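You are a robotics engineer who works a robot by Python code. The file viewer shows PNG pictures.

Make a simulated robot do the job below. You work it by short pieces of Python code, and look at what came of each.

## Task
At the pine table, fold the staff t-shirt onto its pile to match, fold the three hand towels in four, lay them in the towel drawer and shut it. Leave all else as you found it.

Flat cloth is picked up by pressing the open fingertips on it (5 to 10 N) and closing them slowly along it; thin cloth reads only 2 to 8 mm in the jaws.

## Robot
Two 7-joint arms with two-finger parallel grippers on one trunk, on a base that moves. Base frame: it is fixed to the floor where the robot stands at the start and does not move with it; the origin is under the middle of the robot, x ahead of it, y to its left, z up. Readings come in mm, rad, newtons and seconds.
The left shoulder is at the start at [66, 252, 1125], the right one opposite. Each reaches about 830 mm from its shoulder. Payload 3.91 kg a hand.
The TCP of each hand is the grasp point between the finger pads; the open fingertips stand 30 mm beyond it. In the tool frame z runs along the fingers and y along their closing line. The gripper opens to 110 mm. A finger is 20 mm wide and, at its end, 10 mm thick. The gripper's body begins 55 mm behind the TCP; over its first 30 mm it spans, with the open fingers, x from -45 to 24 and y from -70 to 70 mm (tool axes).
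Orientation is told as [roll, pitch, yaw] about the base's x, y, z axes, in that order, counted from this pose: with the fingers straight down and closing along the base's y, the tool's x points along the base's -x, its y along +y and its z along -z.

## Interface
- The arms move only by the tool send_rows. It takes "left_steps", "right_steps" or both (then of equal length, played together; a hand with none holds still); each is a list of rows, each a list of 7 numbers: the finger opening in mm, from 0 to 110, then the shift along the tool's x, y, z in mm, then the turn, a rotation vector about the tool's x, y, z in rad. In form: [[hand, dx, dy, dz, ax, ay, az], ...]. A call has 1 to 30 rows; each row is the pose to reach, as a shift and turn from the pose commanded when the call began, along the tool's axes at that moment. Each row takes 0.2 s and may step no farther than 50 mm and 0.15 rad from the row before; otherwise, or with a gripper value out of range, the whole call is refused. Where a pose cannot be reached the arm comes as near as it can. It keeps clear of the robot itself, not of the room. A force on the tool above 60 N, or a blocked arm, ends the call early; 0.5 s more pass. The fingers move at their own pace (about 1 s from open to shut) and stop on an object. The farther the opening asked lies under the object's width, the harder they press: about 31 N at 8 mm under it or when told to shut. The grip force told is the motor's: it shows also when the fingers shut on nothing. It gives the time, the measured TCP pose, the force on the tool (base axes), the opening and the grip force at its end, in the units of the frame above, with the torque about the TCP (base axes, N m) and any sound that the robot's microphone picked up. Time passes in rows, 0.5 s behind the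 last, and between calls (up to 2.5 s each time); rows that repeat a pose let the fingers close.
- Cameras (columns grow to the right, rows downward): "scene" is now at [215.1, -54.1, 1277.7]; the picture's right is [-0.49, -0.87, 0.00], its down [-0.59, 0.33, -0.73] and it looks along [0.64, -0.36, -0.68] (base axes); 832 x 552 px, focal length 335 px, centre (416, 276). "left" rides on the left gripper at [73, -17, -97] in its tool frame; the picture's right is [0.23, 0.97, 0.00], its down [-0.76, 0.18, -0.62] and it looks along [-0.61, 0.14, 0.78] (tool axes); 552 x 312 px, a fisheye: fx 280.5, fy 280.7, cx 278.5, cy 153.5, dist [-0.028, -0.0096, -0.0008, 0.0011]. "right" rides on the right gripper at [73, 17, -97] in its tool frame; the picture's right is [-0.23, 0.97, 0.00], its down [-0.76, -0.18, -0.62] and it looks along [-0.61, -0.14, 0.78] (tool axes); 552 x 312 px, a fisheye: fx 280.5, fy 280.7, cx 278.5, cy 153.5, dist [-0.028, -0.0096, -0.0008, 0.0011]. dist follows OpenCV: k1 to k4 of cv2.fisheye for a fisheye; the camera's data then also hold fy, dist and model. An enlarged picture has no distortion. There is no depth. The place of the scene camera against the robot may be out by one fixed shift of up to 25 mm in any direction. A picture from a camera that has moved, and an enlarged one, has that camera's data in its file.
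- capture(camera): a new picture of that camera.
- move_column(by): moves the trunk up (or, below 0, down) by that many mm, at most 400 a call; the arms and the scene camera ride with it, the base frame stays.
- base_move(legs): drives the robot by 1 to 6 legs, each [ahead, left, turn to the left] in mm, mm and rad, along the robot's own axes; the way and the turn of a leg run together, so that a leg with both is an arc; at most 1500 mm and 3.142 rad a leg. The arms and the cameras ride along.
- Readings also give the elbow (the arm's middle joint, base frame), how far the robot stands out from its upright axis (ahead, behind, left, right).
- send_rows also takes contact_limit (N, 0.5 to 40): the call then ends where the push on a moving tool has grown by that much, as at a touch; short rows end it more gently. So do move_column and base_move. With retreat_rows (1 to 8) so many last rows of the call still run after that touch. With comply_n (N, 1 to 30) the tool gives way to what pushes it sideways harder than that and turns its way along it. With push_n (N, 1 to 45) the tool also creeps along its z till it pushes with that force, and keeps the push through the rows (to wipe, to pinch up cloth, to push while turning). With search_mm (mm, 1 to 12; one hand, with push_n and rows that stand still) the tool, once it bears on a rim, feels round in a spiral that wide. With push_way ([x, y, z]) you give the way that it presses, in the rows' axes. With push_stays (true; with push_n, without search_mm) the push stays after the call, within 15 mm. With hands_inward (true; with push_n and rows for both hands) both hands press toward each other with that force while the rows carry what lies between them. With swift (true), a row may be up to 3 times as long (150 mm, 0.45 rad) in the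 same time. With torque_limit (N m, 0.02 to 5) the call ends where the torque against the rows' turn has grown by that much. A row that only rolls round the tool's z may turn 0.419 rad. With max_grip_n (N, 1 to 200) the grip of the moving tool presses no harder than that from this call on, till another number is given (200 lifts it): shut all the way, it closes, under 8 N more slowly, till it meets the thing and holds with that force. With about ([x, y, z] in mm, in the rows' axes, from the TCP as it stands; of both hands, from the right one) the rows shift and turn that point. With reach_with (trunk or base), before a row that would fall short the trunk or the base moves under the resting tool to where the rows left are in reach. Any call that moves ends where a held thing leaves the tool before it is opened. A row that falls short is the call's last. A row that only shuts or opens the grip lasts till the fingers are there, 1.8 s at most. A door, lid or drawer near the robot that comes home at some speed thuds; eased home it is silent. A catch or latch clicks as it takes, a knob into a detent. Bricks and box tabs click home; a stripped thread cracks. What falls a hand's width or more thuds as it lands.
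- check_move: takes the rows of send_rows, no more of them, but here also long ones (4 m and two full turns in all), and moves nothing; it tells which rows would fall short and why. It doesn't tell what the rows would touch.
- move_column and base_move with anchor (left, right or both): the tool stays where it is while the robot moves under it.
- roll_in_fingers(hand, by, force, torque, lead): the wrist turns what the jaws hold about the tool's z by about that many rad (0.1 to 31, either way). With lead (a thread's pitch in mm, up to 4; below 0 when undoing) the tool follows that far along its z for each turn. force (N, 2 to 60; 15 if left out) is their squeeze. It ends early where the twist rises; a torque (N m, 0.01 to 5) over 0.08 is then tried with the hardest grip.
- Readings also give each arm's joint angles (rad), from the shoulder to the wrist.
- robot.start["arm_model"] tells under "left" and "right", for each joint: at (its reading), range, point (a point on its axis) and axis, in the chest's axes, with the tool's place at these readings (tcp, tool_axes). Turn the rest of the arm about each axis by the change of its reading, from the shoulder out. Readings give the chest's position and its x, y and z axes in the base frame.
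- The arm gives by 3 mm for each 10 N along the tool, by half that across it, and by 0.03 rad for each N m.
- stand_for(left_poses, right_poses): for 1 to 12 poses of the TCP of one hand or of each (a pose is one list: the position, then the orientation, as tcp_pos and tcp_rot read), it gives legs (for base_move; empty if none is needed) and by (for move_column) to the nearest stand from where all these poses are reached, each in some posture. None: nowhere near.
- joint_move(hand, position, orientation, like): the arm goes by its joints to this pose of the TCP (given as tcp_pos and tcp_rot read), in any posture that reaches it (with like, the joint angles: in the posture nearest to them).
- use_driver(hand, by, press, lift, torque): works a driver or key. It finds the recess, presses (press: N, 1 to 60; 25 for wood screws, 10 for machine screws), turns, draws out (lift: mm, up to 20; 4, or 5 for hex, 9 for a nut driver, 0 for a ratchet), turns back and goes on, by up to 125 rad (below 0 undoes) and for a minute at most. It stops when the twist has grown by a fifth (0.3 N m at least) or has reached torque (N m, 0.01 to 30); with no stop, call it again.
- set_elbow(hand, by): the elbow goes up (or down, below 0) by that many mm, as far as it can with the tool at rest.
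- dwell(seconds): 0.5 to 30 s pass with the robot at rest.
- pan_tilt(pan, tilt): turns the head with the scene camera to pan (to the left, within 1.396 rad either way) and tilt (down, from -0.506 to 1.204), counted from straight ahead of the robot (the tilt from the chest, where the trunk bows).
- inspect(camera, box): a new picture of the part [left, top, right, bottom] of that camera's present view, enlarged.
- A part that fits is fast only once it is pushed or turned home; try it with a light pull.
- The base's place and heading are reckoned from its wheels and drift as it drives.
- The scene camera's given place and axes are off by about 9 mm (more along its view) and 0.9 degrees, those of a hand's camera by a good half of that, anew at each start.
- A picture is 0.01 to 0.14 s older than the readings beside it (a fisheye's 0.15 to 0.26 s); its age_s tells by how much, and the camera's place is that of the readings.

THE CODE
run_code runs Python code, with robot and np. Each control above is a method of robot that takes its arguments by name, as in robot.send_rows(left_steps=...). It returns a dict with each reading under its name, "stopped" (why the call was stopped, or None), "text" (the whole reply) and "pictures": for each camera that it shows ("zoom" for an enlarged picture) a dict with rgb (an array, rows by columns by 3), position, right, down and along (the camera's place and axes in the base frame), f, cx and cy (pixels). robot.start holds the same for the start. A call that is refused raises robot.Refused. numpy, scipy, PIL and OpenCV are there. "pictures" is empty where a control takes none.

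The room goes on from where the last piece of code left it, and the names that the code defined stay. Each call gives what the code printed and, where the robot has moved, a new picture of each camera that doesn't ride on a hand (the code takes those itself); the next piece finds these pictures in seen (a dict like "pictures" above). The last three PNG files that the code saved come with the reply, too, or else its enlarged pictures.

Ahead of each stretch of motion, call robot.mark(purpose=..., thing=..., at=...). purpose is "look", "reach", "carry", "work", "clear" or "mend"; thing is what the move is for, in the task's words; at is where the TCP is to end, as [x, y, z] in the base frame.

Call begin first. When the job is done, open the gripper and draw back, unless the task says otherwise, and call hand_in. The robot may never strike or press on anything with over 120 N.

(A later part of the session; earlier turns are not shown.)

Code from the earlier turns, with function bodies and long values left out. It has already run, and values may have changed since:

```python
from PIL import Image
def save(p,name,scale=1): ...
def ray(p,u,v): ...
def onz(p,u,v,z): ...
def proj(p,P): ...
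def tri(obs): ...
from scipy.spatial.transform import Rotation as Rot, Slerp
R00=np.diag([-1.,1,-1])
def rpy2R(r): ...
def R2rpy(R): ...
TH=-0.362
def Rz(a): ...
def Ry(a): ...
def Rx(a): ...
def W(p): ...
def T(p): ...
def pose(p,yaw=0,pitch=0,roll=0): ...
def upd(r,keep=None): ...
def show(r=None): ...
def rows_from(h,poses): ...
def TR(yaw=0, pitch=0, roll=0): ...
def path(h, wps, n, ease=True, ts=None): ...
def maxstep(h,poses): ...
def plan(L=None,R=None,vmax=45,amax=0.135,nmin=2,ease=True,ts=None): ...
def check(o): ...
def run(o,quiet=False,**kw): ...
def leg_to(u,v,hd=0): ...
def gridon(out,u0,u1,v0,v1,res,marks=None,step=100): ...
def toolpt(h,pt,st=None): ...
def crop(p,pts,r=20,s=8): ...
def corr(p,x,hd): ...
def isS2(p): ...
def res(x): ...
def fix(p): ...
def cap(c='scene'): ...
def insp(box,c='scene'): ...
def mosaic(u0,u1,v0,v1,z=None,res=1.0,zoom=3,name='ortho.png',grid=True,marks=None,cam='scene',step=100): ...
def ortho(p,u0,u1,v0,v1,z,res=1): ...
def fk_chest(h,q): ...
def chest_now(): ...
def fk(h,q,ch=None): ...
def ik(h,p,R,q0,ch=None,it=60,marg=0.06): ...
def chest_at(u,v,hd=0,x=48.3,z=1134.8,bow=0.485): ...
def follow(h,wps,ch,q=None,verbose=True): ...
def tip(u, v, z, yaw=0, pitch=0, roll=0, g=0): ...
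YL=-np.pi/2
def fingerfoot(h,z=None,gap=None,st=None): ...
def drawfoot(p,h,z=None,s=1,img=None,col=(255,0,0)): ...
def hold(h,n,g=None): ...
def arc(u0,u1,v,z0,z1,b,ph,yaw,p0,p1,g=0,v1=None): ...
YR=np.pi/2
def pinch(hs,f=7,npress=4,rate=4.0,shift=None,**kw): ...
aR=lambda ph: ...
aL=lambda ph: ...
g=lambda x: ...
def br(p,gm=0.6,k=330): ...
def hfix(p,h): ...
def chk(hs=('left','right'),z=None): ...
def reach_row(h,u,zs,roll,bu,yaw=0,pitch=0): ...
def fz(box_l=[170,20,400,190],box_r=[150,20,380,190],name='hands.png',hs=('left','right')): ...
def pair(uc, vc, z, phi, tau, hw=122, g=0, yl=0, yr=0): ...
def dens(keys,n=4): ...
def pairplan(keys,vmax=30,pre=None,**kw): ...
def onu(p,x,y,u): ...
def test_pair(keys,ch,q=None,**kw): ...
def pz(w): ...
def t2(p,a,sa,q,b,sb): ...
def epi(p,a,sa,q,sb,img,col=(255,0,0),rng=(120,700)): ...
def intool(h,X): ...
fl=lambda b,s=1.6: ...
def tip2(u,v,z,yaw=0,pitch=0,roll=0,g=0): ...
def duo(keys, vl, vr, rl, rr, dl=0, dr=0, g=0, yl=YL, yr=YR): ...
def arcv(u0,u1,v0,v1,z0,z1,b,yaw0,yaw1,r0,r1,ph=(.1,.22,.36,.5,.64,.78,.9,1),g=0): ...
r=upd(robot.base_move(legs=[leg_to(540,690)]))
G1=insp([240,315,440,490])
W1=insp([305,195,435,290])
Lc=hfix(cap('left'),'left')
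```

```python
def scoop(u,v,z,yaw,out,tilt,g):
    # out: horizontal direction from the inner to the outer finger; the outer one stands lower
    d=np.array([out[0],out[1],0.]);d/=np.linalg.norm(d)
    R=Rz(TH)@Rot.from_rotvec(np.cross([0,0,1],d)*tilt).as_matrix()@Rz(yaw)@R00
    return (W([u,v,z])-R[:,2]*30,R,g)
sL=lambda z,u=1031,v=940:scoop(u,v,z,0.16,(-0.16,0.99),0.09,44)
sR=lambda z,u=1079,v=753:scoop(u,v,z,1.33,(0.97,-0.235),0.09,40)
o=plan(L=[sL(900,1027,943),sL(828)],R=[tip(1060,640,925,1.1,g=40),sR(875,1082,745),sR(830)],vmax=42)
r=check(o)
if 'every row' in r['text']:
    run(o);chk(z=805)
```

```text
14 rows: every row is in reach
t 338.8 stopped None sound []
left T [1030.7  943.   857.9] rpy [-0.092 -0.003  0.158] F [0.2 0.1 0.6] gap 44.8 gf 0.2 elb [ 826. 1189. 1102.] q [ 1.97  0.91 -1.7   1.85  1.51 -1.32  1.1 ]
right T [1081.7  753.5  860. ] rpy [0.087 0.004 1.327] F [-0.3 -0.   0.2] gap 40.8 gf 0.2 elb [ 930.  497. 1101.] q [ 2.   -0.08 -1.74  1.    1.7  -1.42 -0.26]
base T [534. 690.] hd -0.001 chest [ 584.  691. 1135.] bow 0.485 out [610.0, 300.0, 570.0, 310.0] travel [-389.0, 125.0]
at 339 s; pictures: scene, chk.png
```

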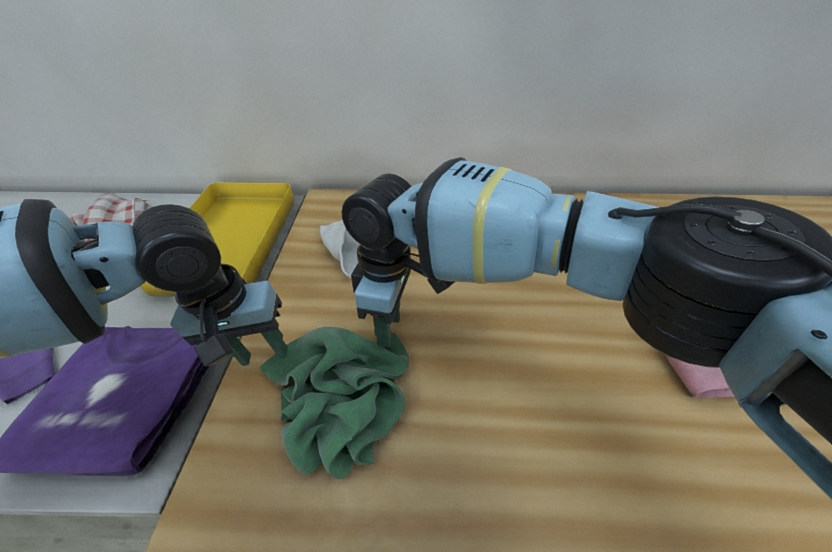

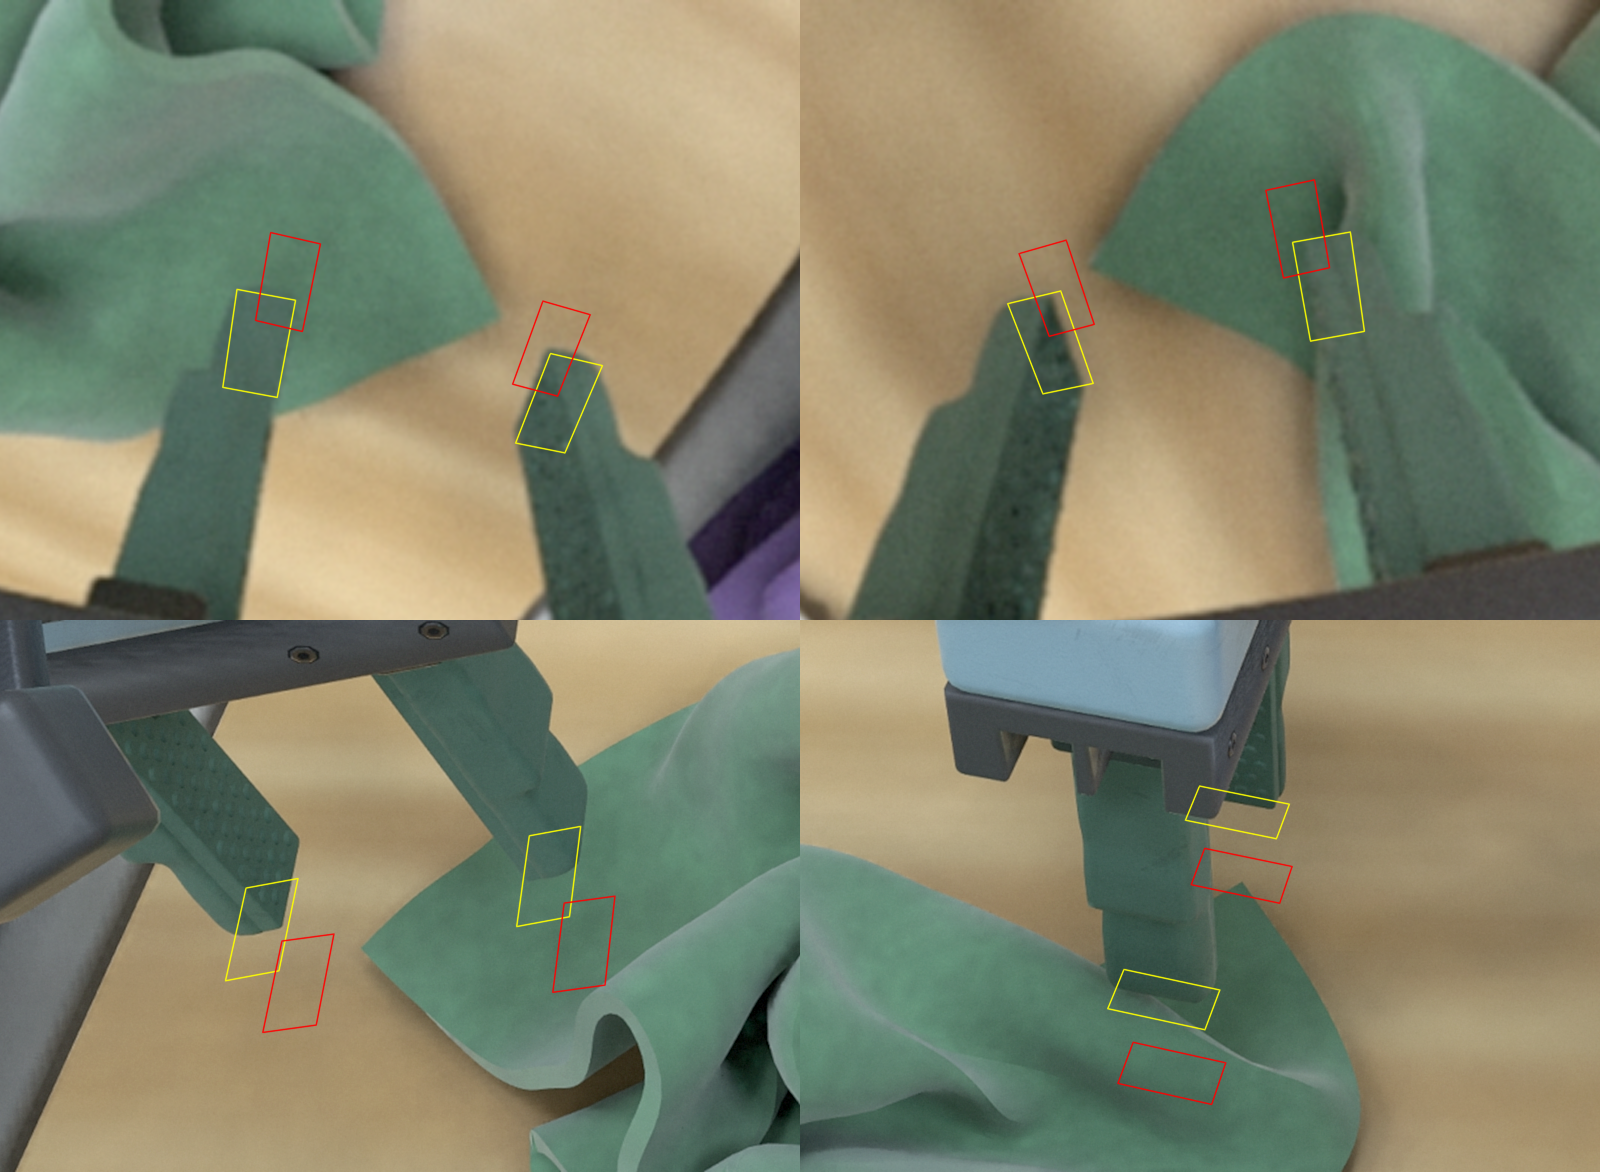

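```python
o=plan(L=[sL(812,1029,938),sL(803,1029,938)],R=[sR(815,1082,753),sR(806,1082,753)],vmax=10)
run(o,contact_limit=6,quiet=True)
r=pinch(['left','right'],f=6,npress=3,shift={'left':[2,-15,0],'right':[-13,3,0]},max_grip_n=30)
fz([150,10,420,200],[140,10,410,200])
```

```text
t 343.3 stopped None sound []
left T [1030.6  925.6  829.3] rpy [-0.092 -0.003  0.161] F [-0.1  1.6  5.5] gap 4.0 gf 31.1 elb [ 837. 1177. 1086.] q [ 1.91  0.86 -1.7   1.82  1.45 -1.28  1.14]
right T [1072.1  756.3  836.1] rpy [ 0.087 -0.002  1.333] F [ 1.3 -0.   6.4] gap 4.4 gf 7.5 elb [ 929.  495. 1086.] q [ 1.95 -0.08 -1.75  1.02  1.66 -1.39 -0.24]
base T [534. 690.] hd -0.001 chest [ 583.  691. 1134.] bow 0.484 out [600.0, 300.0, 550.0, 310.0] travel [-389.0, 125.0]
at 343 s; pictures: scene, hands.png
```

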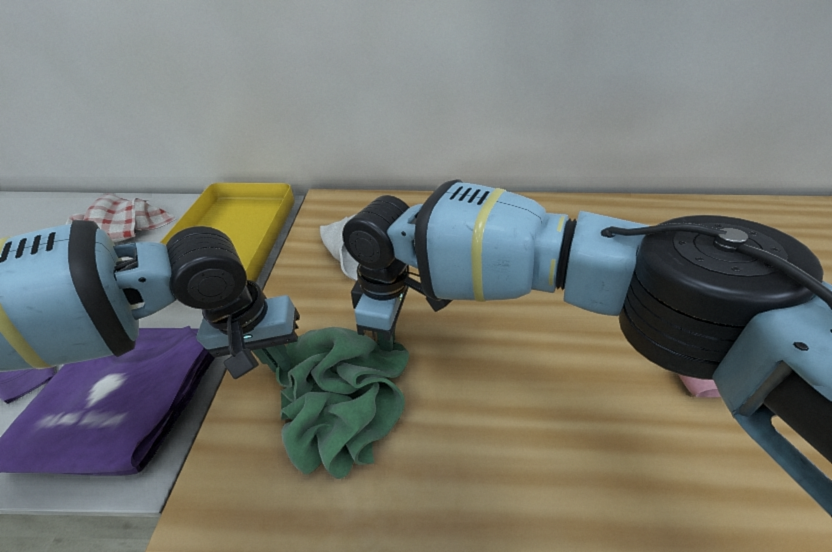

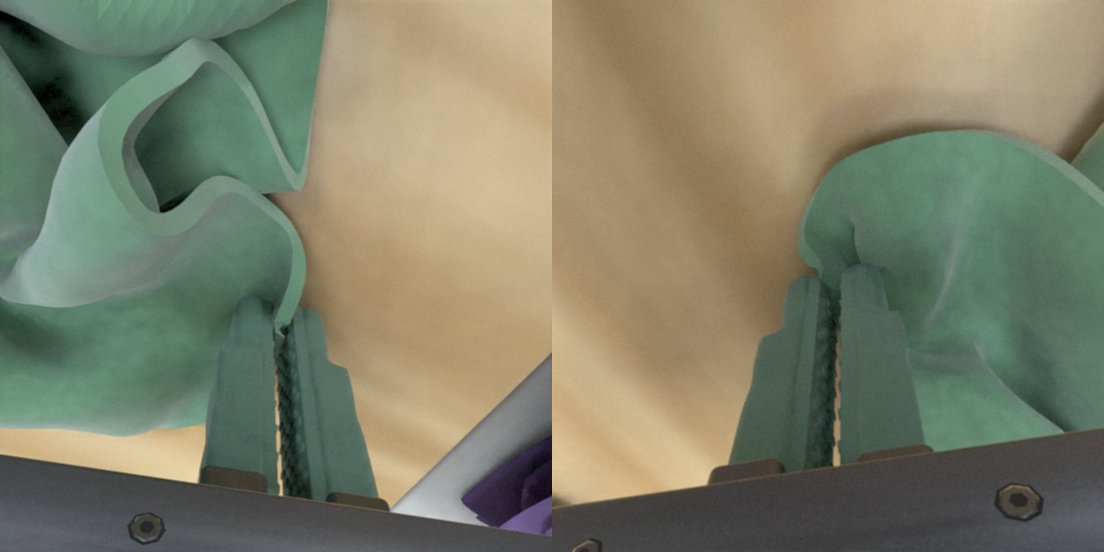

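```python
L=[sL(840,1032,923)[:2]+(0,),tip2(1055,920,1000,-0.8,-0.1,-0.2),tip2(1090,915,1160,YL,-0.35,-0.4),tip2(1110,912,1290,YL,-0.65,-0.5)]
R=[sR(843,1070,754)[:2]+(0,),tip2(1072,730,1000,1.45,-0.1,0.2),tip2(1090,712,1160,YR,-0.35,0.4),tip2(1110,708,1290,YR,-0.65,0.5)]
o=plan(L=L,R=R,vmax=40,ts=[0.5,2.2,3.9,5.2])
r=check(o)
if 'every row' in r['text']:
    robot.mark(purpose='work',thing='green hand towel',at=list(o['left'][-1][0]))
    run(o)
    save(np.hstack([br(cap('left'),0.75,290),br(cap('right'),0.75,290)]),'hands.png',1.5)
```

```text
28 rows: every row is in reach
t 349.3 stopped None sound []
left T [1096.   926.1 1308.1] rpy [ 0.712 -0.391 -1.89 ] F [0.5 0.4 0. ] gap 4.0 gf 31.0 elb [ 825. 1168. 1232.] q [ 2.45  0.82 -1.14  1.5   1.78 -1.5  -0.92]
right T [1096.1  693.9 1308.5] rpy [-0.71  -0.391  1.884] F [-1.2 -0.3  0.2] gap 4.0 gf 7.1 elb [ 883.  361. 1287.] q [ 2.55  0.32 -1.29  1.39  1.64 -1.35 -0.55]
base T [534. 690.] hd -0.001 chest [ 584.  691. 1135.] bow 0.484 out [590.0, 300.0, 550.0, 400.0] travel [-389.0, 125.0]
at 351 s; pictures: scene, hands.png
```

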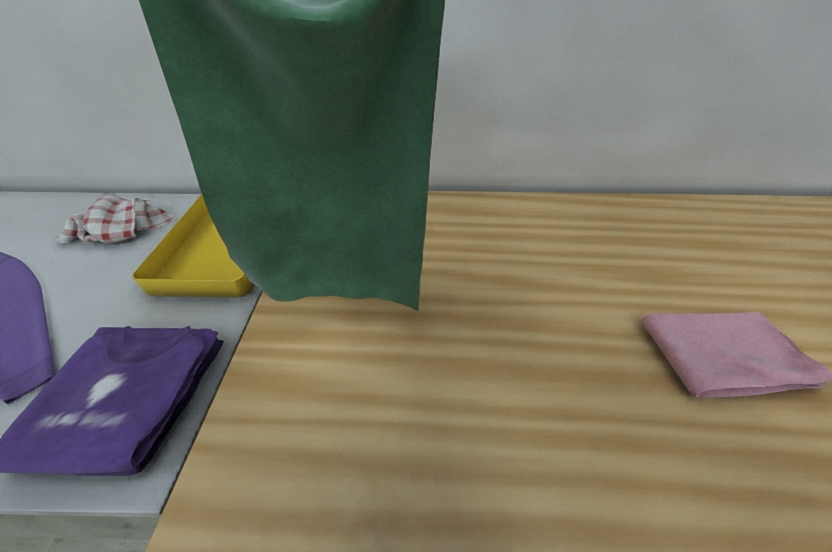

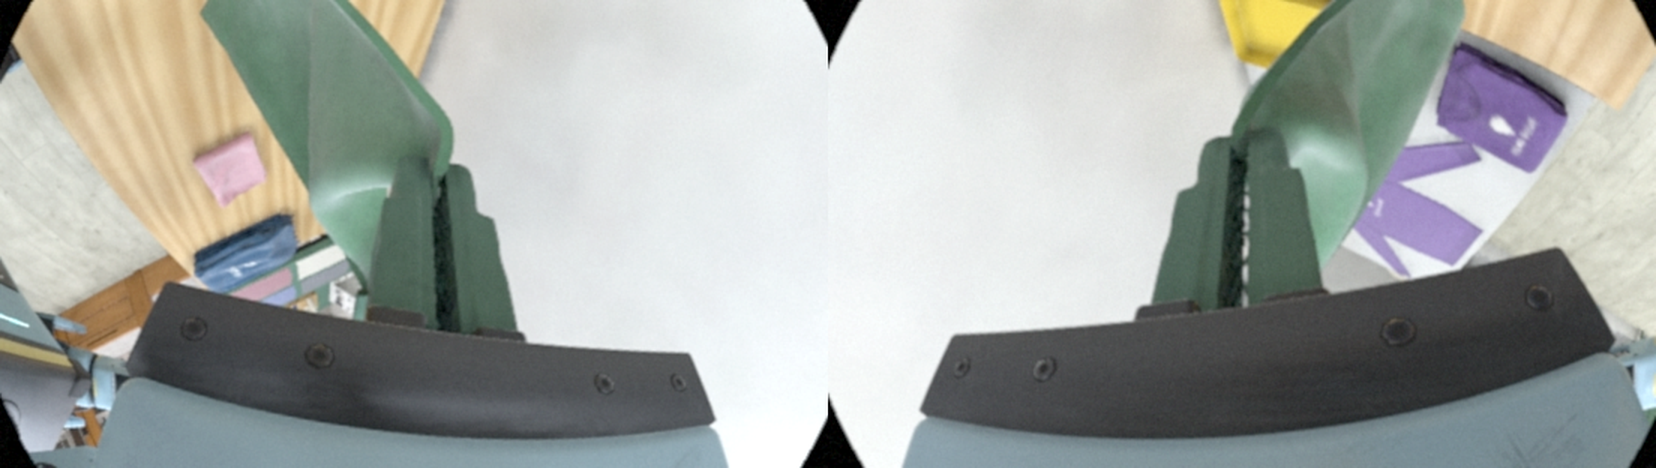

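```python
o=plan(L=[tip2(1110,940,1290,YL,-0.65,-0.5)],R=[tip2(1110,660,1290,YR,-0.65,0.5)],vmax=6,ease=False)
r=check(o)
if 'every row' in r['text']:
    run(o,contact_limit=2.0)
    for h in('left','right'):print(T(toolpt(h,[0,0,30])).round())
    GS=cap()
    GL=hfix(insp([60,0,400,60],'left'),'left');GRc=hfix(insp([150,0,490,60],'right'),'right')
    save(np.hstack([br(GL,0.8,290)[::-1,::-1],br(GRc,0.8,290)[::-1,::-1]]),'hands.png',1.4)
```

```text
9 rows: every row is in reach
t 355.9 stopped stopped in row 7 (left hand): the force on the tool changed by as much as was asked; the commanded pose now lies on the row's line, as far along as the tool got sound []
left T [1095.8  943.  1308.1] rpy [ 0.712 -0.391 -1.89 ] F [ 0.1 -0.9  0.3] gap 4.0 gf 31.4 elb [ 818. 1175. 1232.] q [ 2.46  0.85 -1.16  1.48  1.8  -1.5  -0.96]
right T [1095.5  665.8 1308.5] rpy [-0.71  -0.393  1.886] F [-0.8  0.8  0.3] gap 4.0 gf 8.0 elb [ 881.  338. 1280.] q [ 2.53  0.39 -1.26  1.44  1.65 -1.36 -0.57]
base T [534. 690.] hd -0.001 chest [ 584.  691. 1135.] bow 0.484 out [590.0, 300.0, 560.0, 430.0] travel [-390.0, 125.0]
[1112.  929. 1287.]
[1111.  680. 1287.]
at 358 s; pictures: scene, hands.png
```

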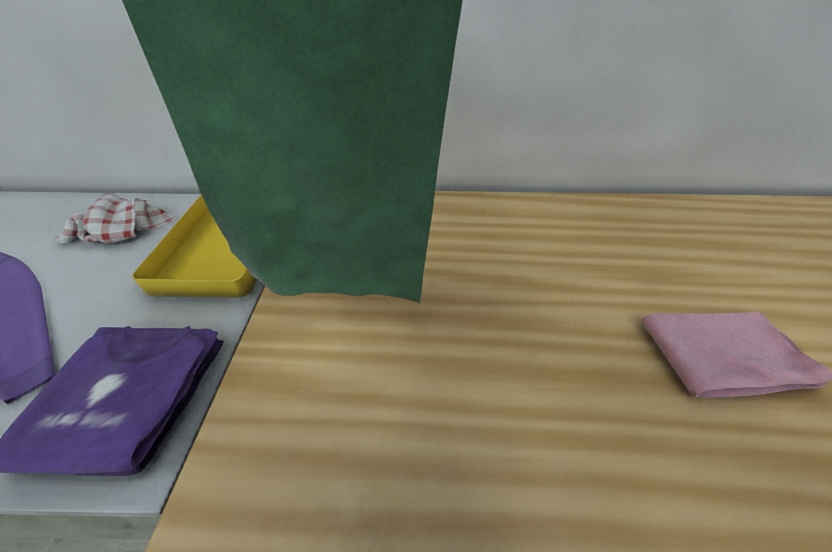

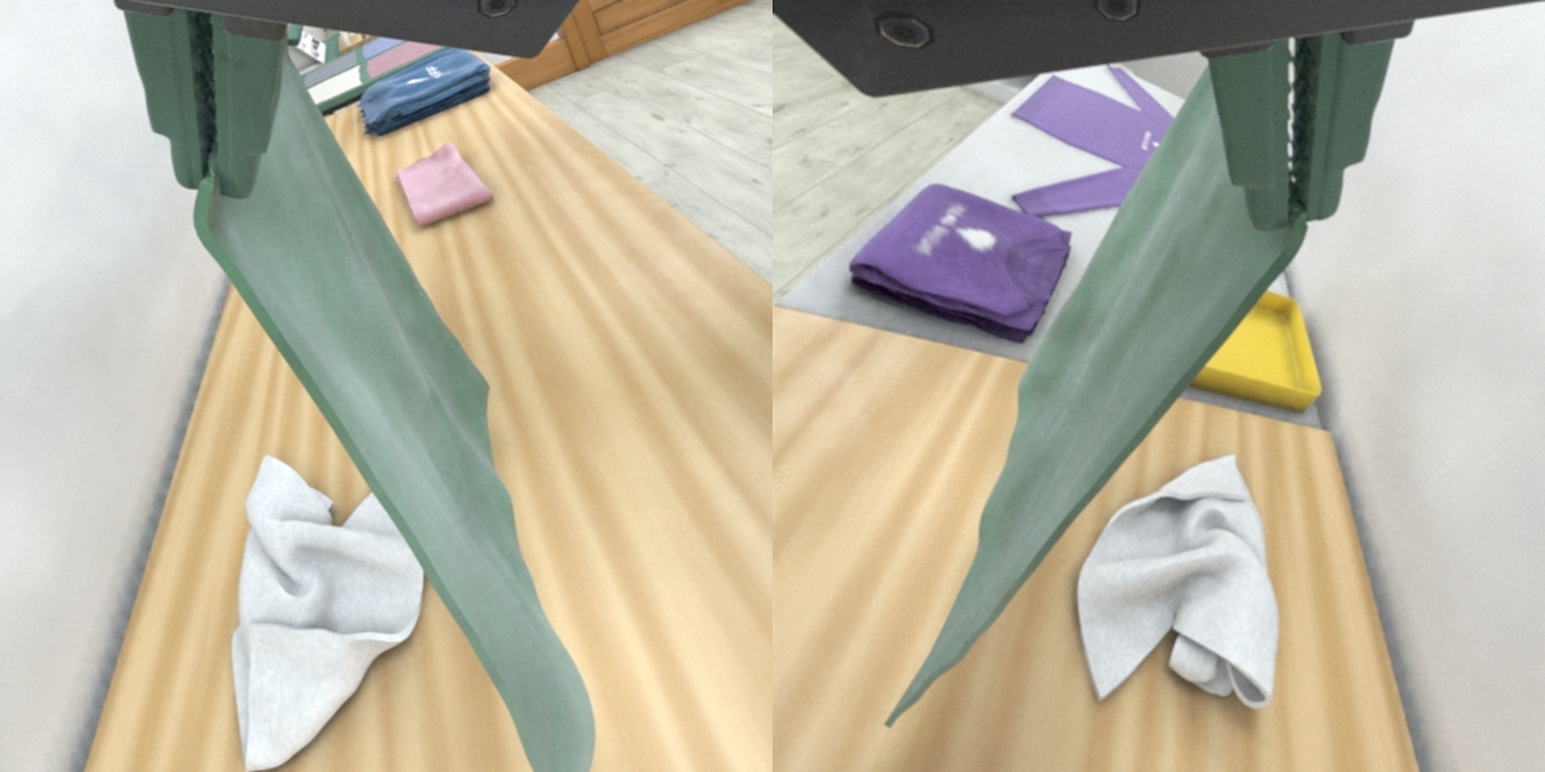

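```python
f14=lambda b:(552*1.4-b[0],552*1.4-b[1])
print(t2(GS,(420,303),1,GRc,f14((115,725)),1.4),t2(GS,(420,303),1,GL,f14((489,387)),1.4))
for x,y in((275,293),(240,260),(200,190),(125,2),(462,2)): print(onu(GS,x,y,1112).round())
p=insp([190,200,330,320]);q=hfix(insp([60,0,260,1],'left'),'left');q2=hfix(insp([200,60,330,160],'right'),'right')
save(np.hstack([br(p,0.6,330),br(q,0.8,290)[::-1,::-1]]),'a.png')
```

```text
(array([1087.,  704.,  900.]), np.float64(1.7)) (array([1098.,  708.,  881.]), np.float64(5.3))
[1112.  929.  894.]
[1112.  958.  963.]
[1112.  964. 1074.]
[1112.  948. 1245.]
[1112.  676. 1246.]
at 358 s; pictures: a.png
```

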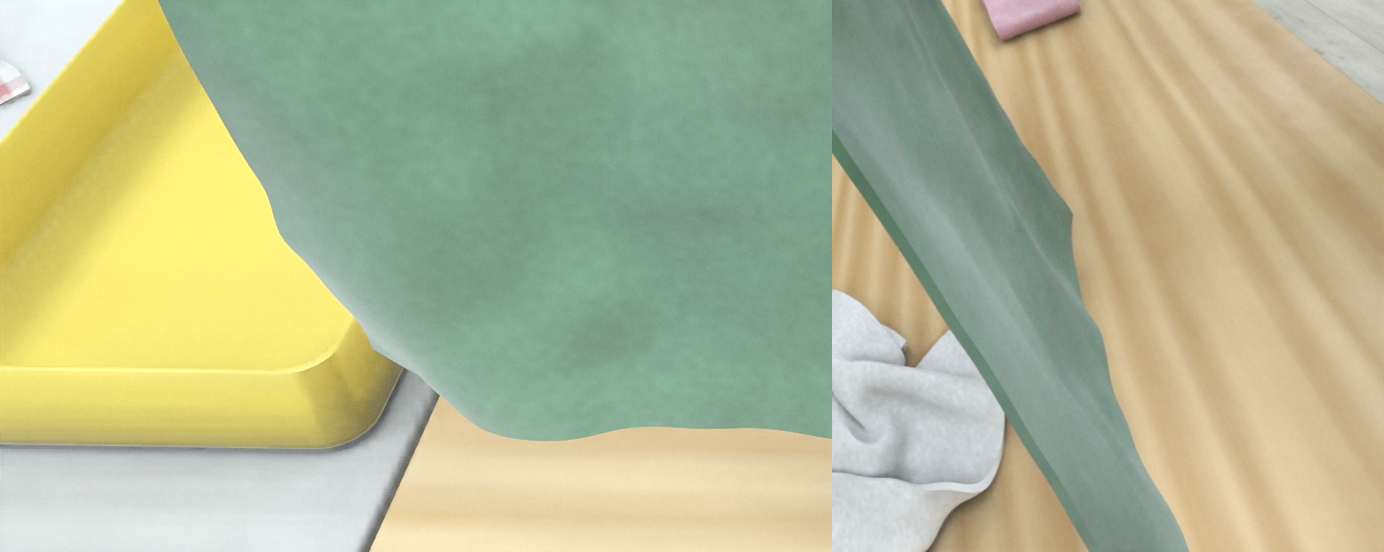

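```python
k1=[(1125,1245,-0.6,0.48,920),(1097,1197,-0.55,0.46,918),(1000,1092,-0.4,0.42,917),(925,1005,-0.22,0.38,917),(885,955,-0.08,0.35,917)]
k2=[(905,968,0.08,0.33,917),(980,942,0.28,0.3,917),(1050,875,0.45,0.3,917),(1085,820,0.5,0.3,917)]
def duo2(keys,sep):
    return dict(L=[tip2(u,v,z,YL,p,-r_) for u,z,p,r_,v in keys],R=[tip2(u,v-sep,z,YR,p,r_) for u,z,p,r_,v in keys])
check(plan(**duo2(k1+k2,246),vmax=30))
o=plan(**duo2(k1,246),vmax=28)
r=check(o)
if 'every row' in r['text']:
    run(o)
    M=mosaic(830,1250,580,1050,z=806,res=0.6,zoom=2,step=50)
    save(np.hstack([br(cap('left'),0.75,290),br(cap('right'),0.75,290)]),'hands.png',1.5)
```

```text
37 rows: every row is in reach
19 rows: every row is in reach
t 361.9 stopped None sound []
left T [881.5 926.8 983.8] rpy [ 0.091 -0.352 -1.601] F [-0.2 -1.8  0.3] gap 4.0 gf 31.4 elb [ 714. 1258. 1125.] q [ 1.99  1.32 -1.36  2.46  1.75 -1.32 -0.44]
right T [881.7 659.7 983. ] rpy [-0.087 -0.348  1.598] F [-0.8  1.4  0.2] gap 4.0 gf 6.5 elb [ 898.  288. 1153.] q [ 2.14  0.56 -1.53  2.33  1.53 -1.26  0.21]
base T [534. 690.] hd -0.001 chest [ 584.  692. 1136.] bow 0.483 out [430.0, 300.0, 630.0, 460.0] travel [-390.0, 125.0]
at 362 s; pictures: scene, ortho.png, hands.png
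```

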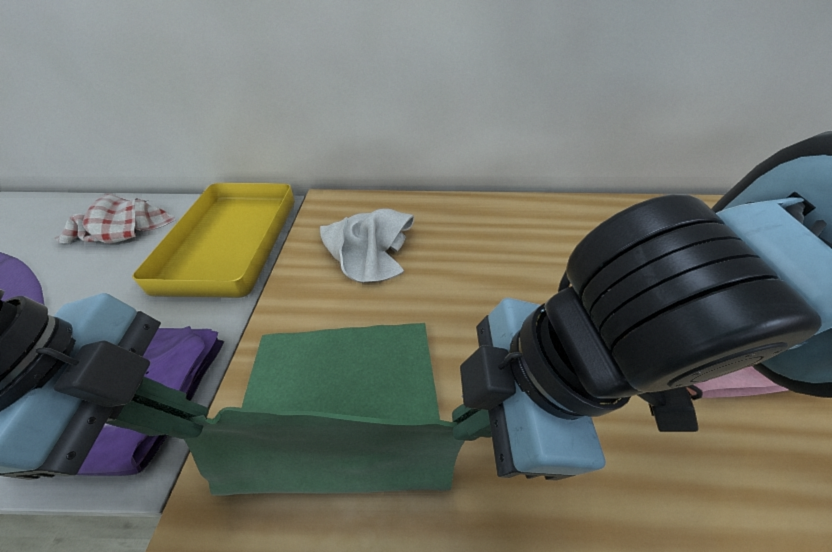

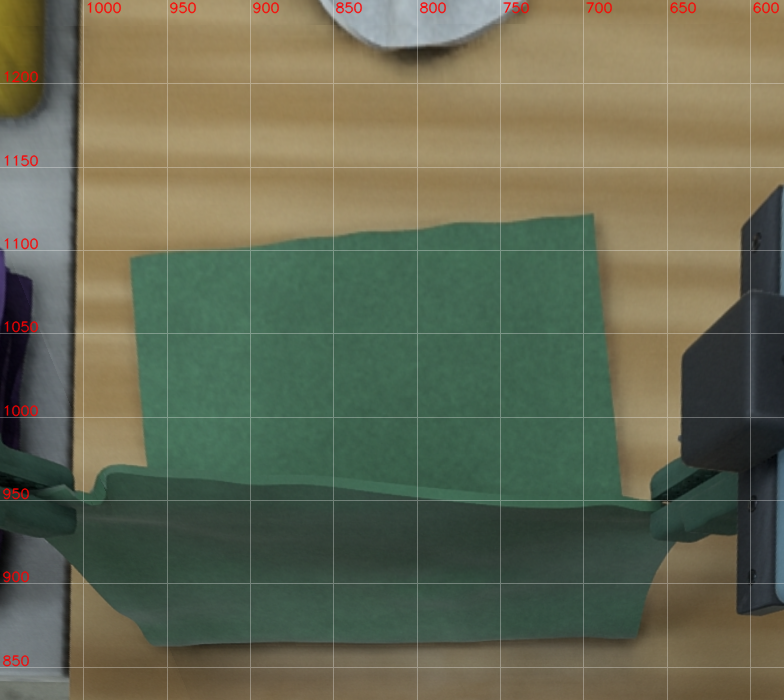

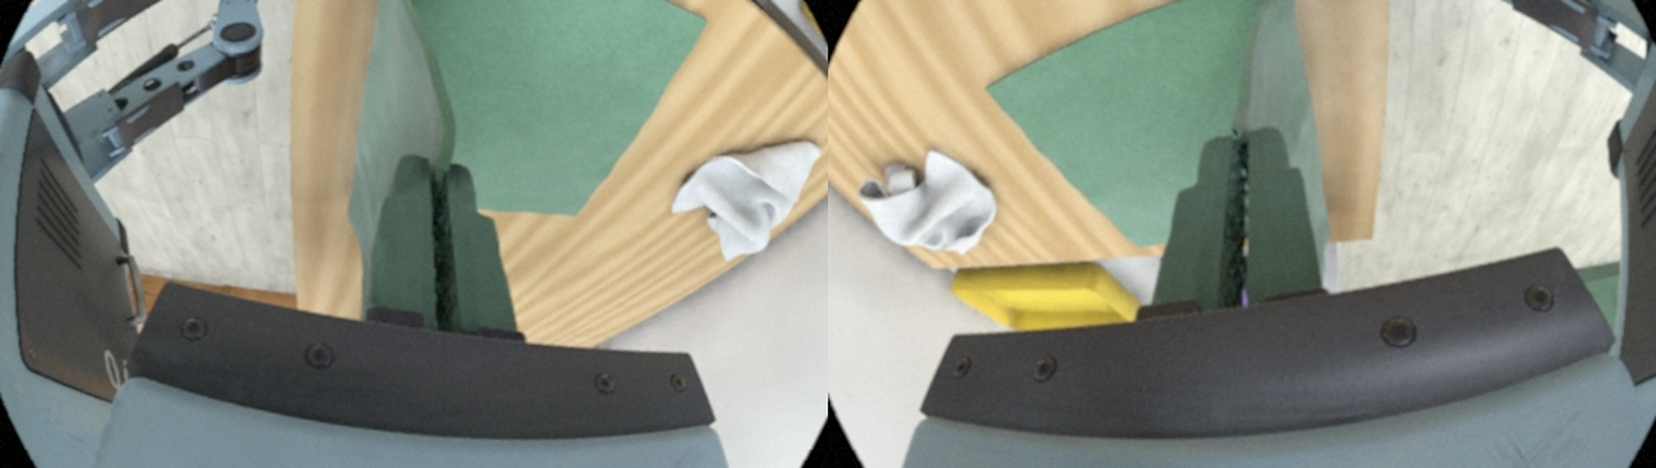

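```python
def tip3(u,v,z,yaw,pitch,roll,rot,g=0):
    R=Rz(TH+rot)@Ry(pitch)@Rx(roll)@Rz(yaw)@R00;return (W([u,v,z])-R[:,2]*30,R,g)
def duo3(keys,sep,g=0,dz=0):
    # keys: u,v,z,pitch,roll,rot of the middle between the tips
    L=[];R=[]
    for u,v,z,p,r_,rot in keys:
        e=np.array([-np.sin(rot),np.cos(rot)])*sep/2
        L.append(tip3(u+e[0],v+e[1],z-dz,YL,p,-r_,rot,g));R.append(tip3(u-e[0],v-e[1],z,YR,p,r_,rot,g))
    return dict(L=L,R=R)
k2=[(905,800,968,0.08,0.33,0.03),(980,813,942,0.25,0.3,0.07),(1052,822,875,0.38,0.3,0.095),(1087,825,820,0.42,0.3,0.095)]
o=plan(**duo3(k2,245,dz=3),vmax=26)
r=check(o)
if 'every row' in r['text']:
    run(o)
    M=mosaic(830,1250,580,1050,z=810,res=0.6,zoom=2,step=50)
    fz([120,0,440,215],[120,0,440,215])
```

```text
17 rows: every row is in reach
t 366.5 stopped None sound []
left T [1085.3  956.1  843.3] rpy [-0.433 -0.271 -1.352] F [-0.3 -0.2  0.5] gap 4.0 gf 31.5 elb [ 871. 1131. 1065.] q [ 1.83  0.69 -1.53  1.16  1.92 -1.59 -0.97]
right T [1110.7  693.6  846.1] rpy [ 0.438 -0.269  1.537] F [-0.3  0.1  0.1] gap 3.6 gf 5.8 elb [ 924.  495. 1063.] q [ 1.86 -0.08 -1.56  0.53  1.92 -1.63 -1.01]
base T [534. 690.] hd -0.001 chest [ 584.  691. 1135.] bow 0.484 out [720.0, 300.0, 500.0, 310.0] travel [-390.0, 125.0]
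at 367 s; pictures: scene, ortho.png, hands.png
```

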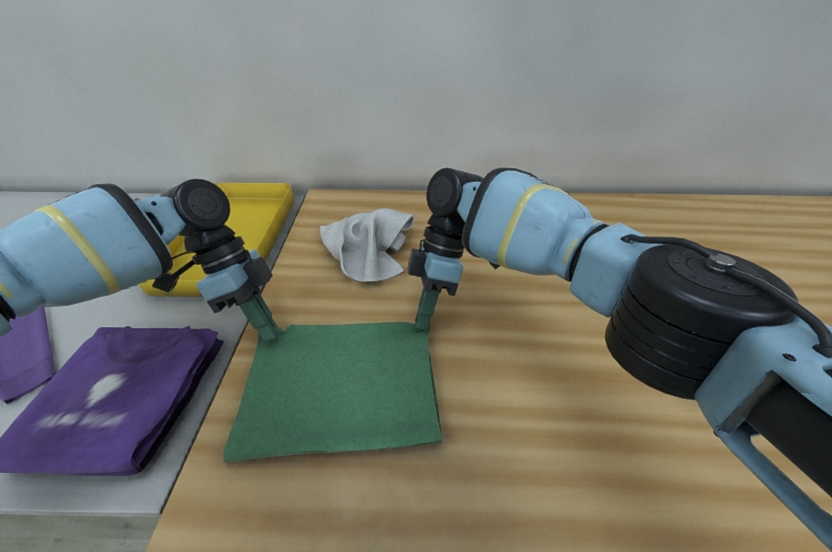

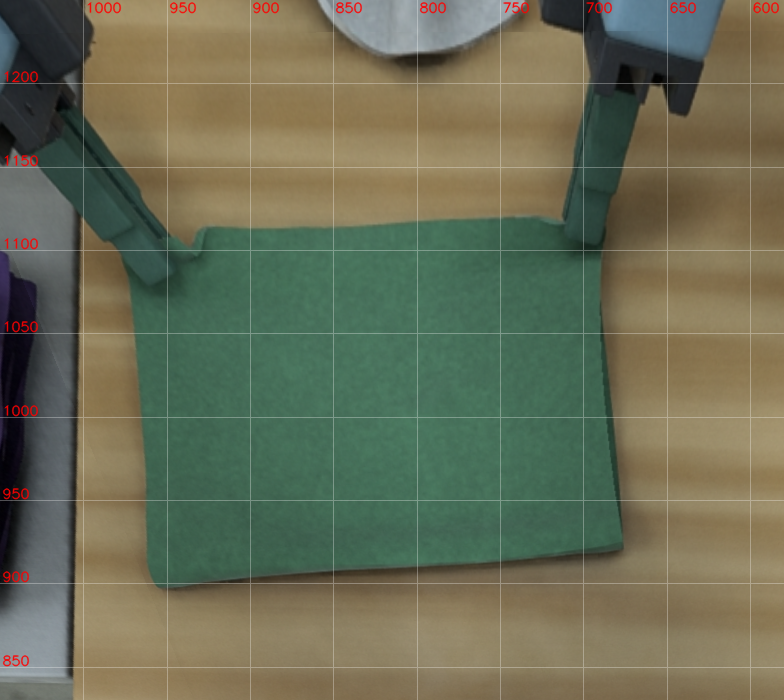

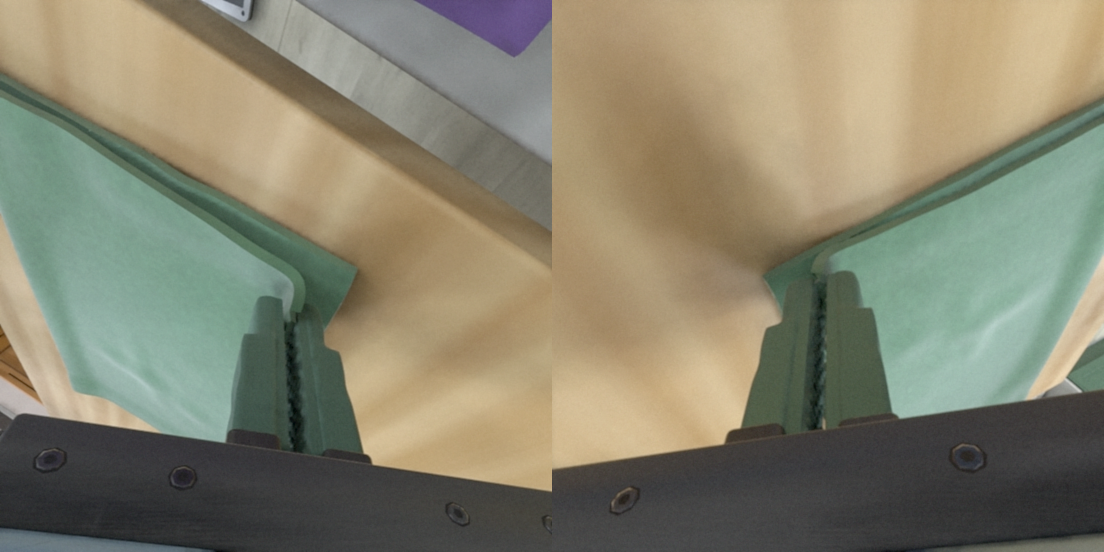

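```python
L=[tip3(1080,956,838,YL,0.36,-0.28,0.095,24),tip3(1070,965,885,YL*0.8,0.15,-0.15,0.095,30),tip(1020,960,915,YL*0.35,0,-0.1,g=46)]
R=[tip3(1106,693,842,YR,0.3,0.28,0.095,24),tip3(1095,650,895,YR*0.9,0.1,0.15,0.095,30),tip(1020,430,950,YR*0.6,0,0,g=44)]
o=plan(L=L,R=R,vmax=40,ts=[1,2.2,5])
for h in o:o[h]=hold(h,0,[16,24])+[(p,R_,max(g,24)) for p,R_,g in o[h]]
r=check(o)
if 'every row' in r['text']:
    robot.mark(purpose='clear',thing='green hand towel',at=list(o['left'][-1][0]))
    run(o)
    M=mosaic(830,1250,580,1050,z=810,res=0.6,zoom=2,step=50)
    save(np.hstack([br(cap('left'),0.75,290),br(cap('right'),0.75,290)]),'hands.png',1.5)
```

```text
16 rows: every row is in reach
t 370.6 stopped None sound []
left T [1019.2  963.4  945.2] rpy [-0.089 -0.056 -0.547] F [-0.1  0.4  0.6] gap 44.8 gf 0.1 elb [ 807. 1207. 1131.] q [ 2.08  1.   -1.58  1.91  1.65 -1.49  0.36]
right T [1019.6  428.7  981. ] rpy [-0.004  0.     0.945] F [-0.7 -0.1  0.3] gap 44.8 gf 0.1 elb [ 822.  191. 1170.] q [ 2.27  0.92 -1.71  1.91  1.7  -1.56  0.03]
base T [534. 690.] hd -0.001 chest [ 584.  691. 1136.] bow 0.484 out [540.0, 290.0, 580.0, 570.0] travel [-390.0, 125.0]
at 371 s; pictures: scene, ortho.png, hands.png
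```

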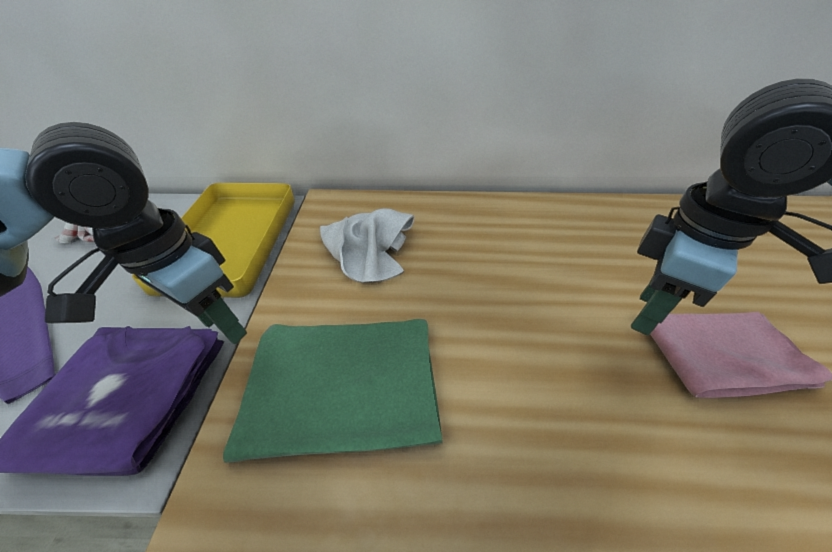

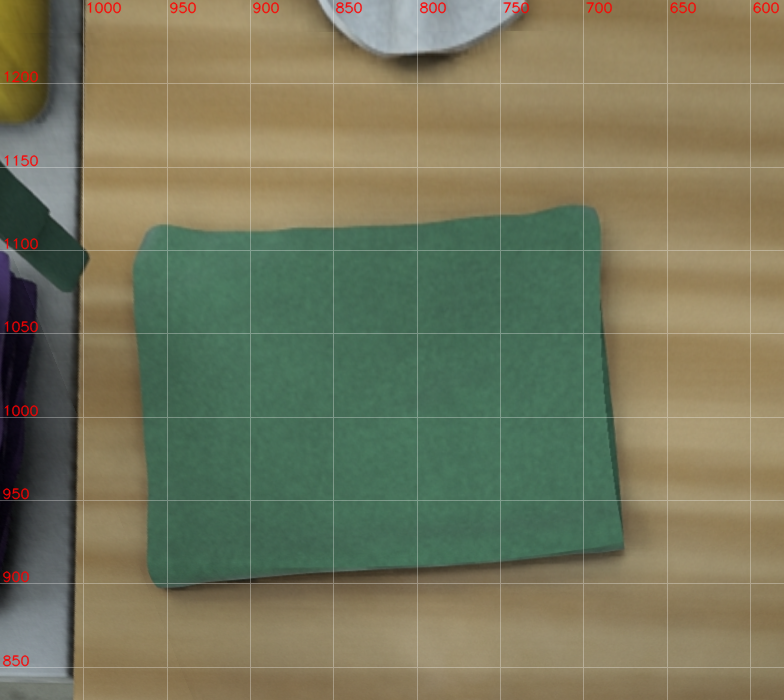

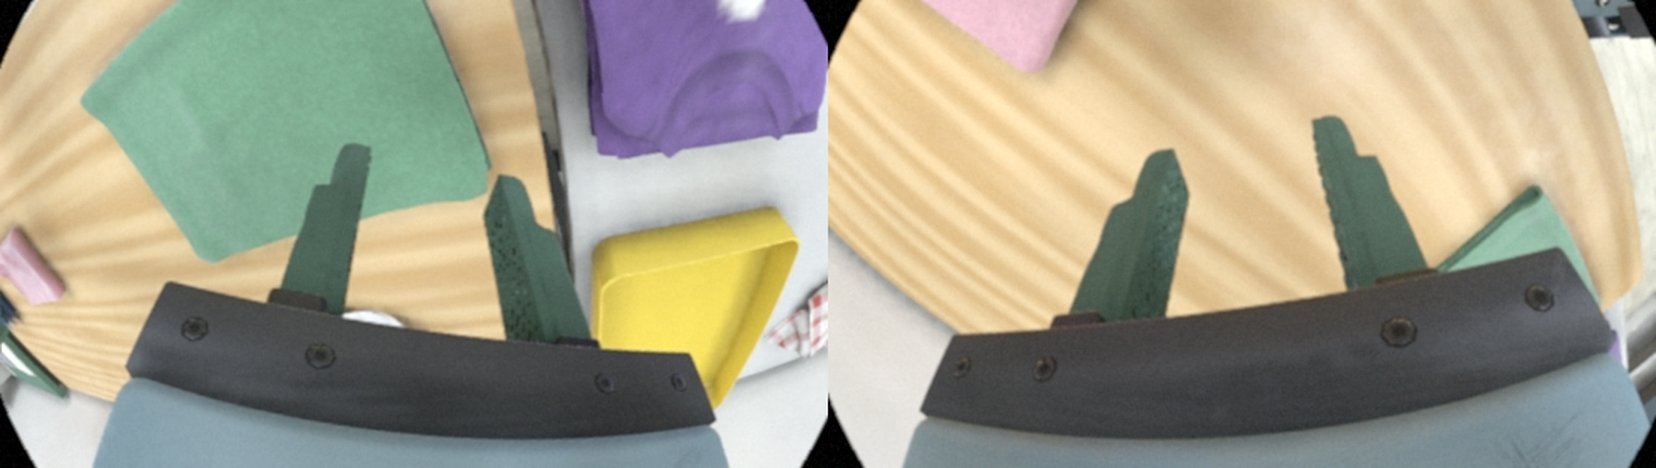

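```python
o=plan(L=[tip(1000,950,870,-0.05,0,-0.13,g=46),tip(997,947,826,0.05,0,-0.15,g=46)],vmax=36)
r=check(o)
if 'every row' in r['text']:
    robot.mark(purpose='reach',thing='green hand towel',at=list(o['left'][-1][0]))
    run(o);chk(('left',),z=806)
```

```text
6 rows: every row is in reach
t 372.3 stopped None sound []
left T [996.2 951.8 856.3] rpy [-0.154  0.007  0.048] F [-0.3  0.2  0.3] gap 44.8 gf 0.1 elb [ 799. 1211. 1098.] q [ 1.92  1.02 -1.66  1.97  1.52 -1.28  0.99]
right T [1019.5  428.8  980.7] rpy [-0.002  0.     0.946] F [-0.7 -0.2  0.4] gap 44.8 gf 0.1 elb [ 822.  191. 1170.] q [ 2.27  0.92 -1.71  1.91  1.7  -1.56  0.03]
base T [534. 690.] hd -0.001 chest [ 584.  691. 1136.] bow 0.483 out [540.0, 300.0, 590.0, 570.0] travel [-390.0, 125.0]
at 372 s; pictures: scene, chk.png
```

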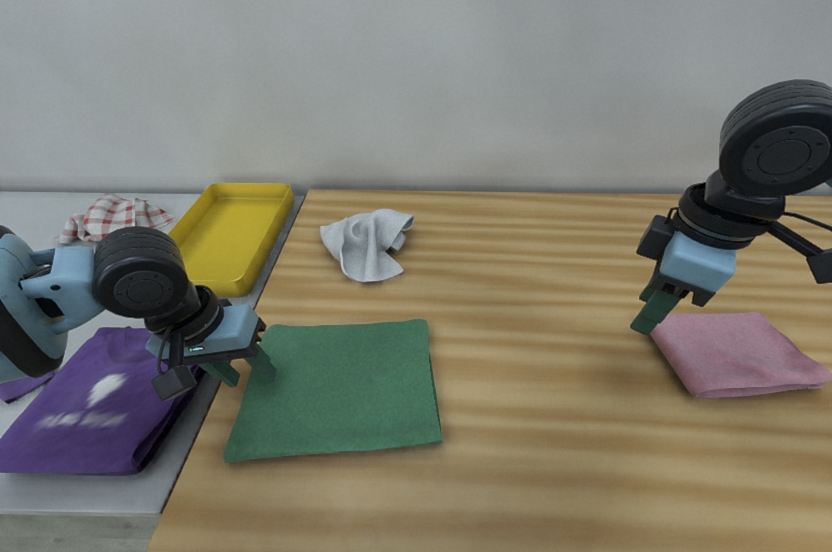

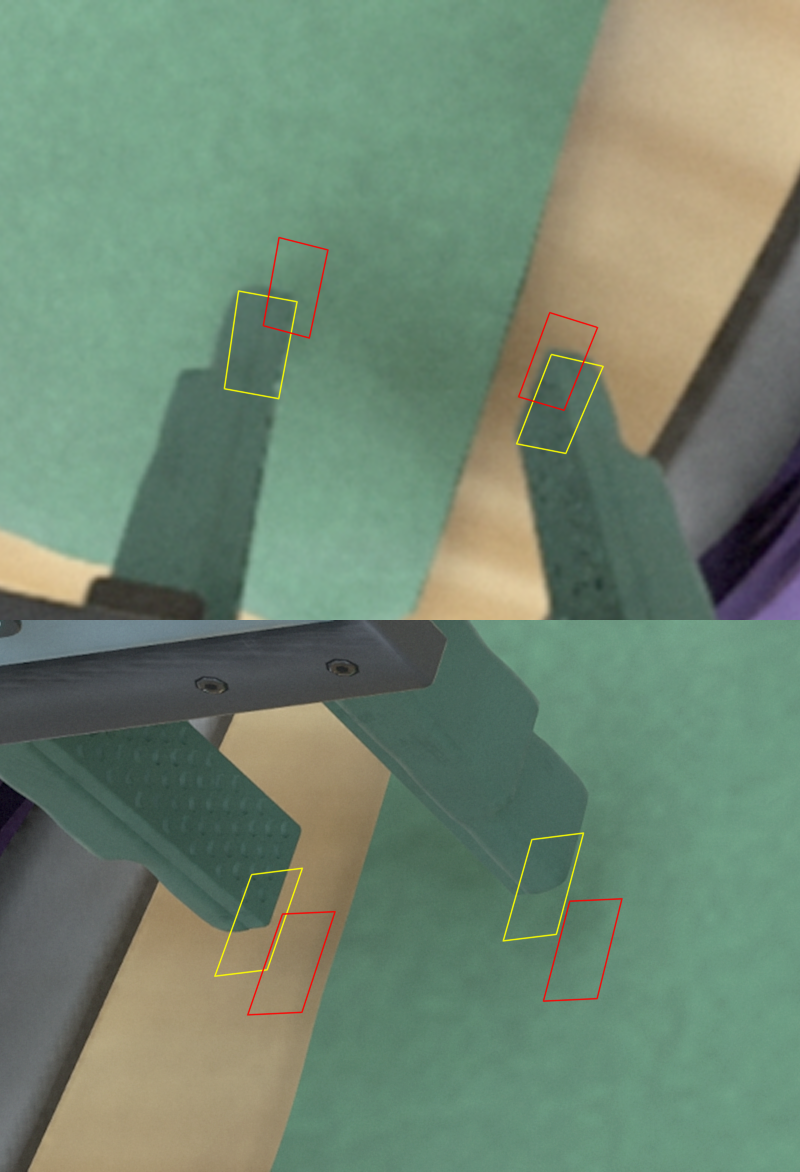

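```python
o=plan(L=[tip(997,946,812,0.05,0,-0.15,g=46),tip(997,946,804,0.05,0,-0.15,g=46)],vmax=9)
run(o,contact_limit=6,quiet=True)
r=pinch(['left'],f=6,npress=3,shift={'left':[1,-17,0]},max_grip_n=30)
a=br(insp([150,10,420,200],'left'),0.8,290);b=br(insp([170,300,360,480]),0.7,300)
save(np.hstack([a,b]),'a.png')
```

```text
t 376.7 stopped None sound []
left T [997.4 933.2 834.9] rpy [-0.15   0.005  0.048] F [-1.6  1.3  9.9] gap 8.0 gf 27.3 elb [ 813. 1200. 1089.] q [ 1.91  0.96 -1.7   1.95  1.48 -1.24  1.03]
right T [1018.9  428.8  980.6] rpy [-0.002  0.     0.946] F [-0.9 -0.2  0. ] gap 44.8 gf 0.0 elb [ 822.  192. 1169.] q [ 2.27  0.92 -1.71  1.91  1.7  -1.56  0.03]
base T [534. 690.] hd -0.001 chest [ 583.  691. 1135.] bow 0.485 out [540.0, 300.0, 580.0, 570.0] travel [-390.0, 125.0]
at 377 s; pictures: scene, a.png
```

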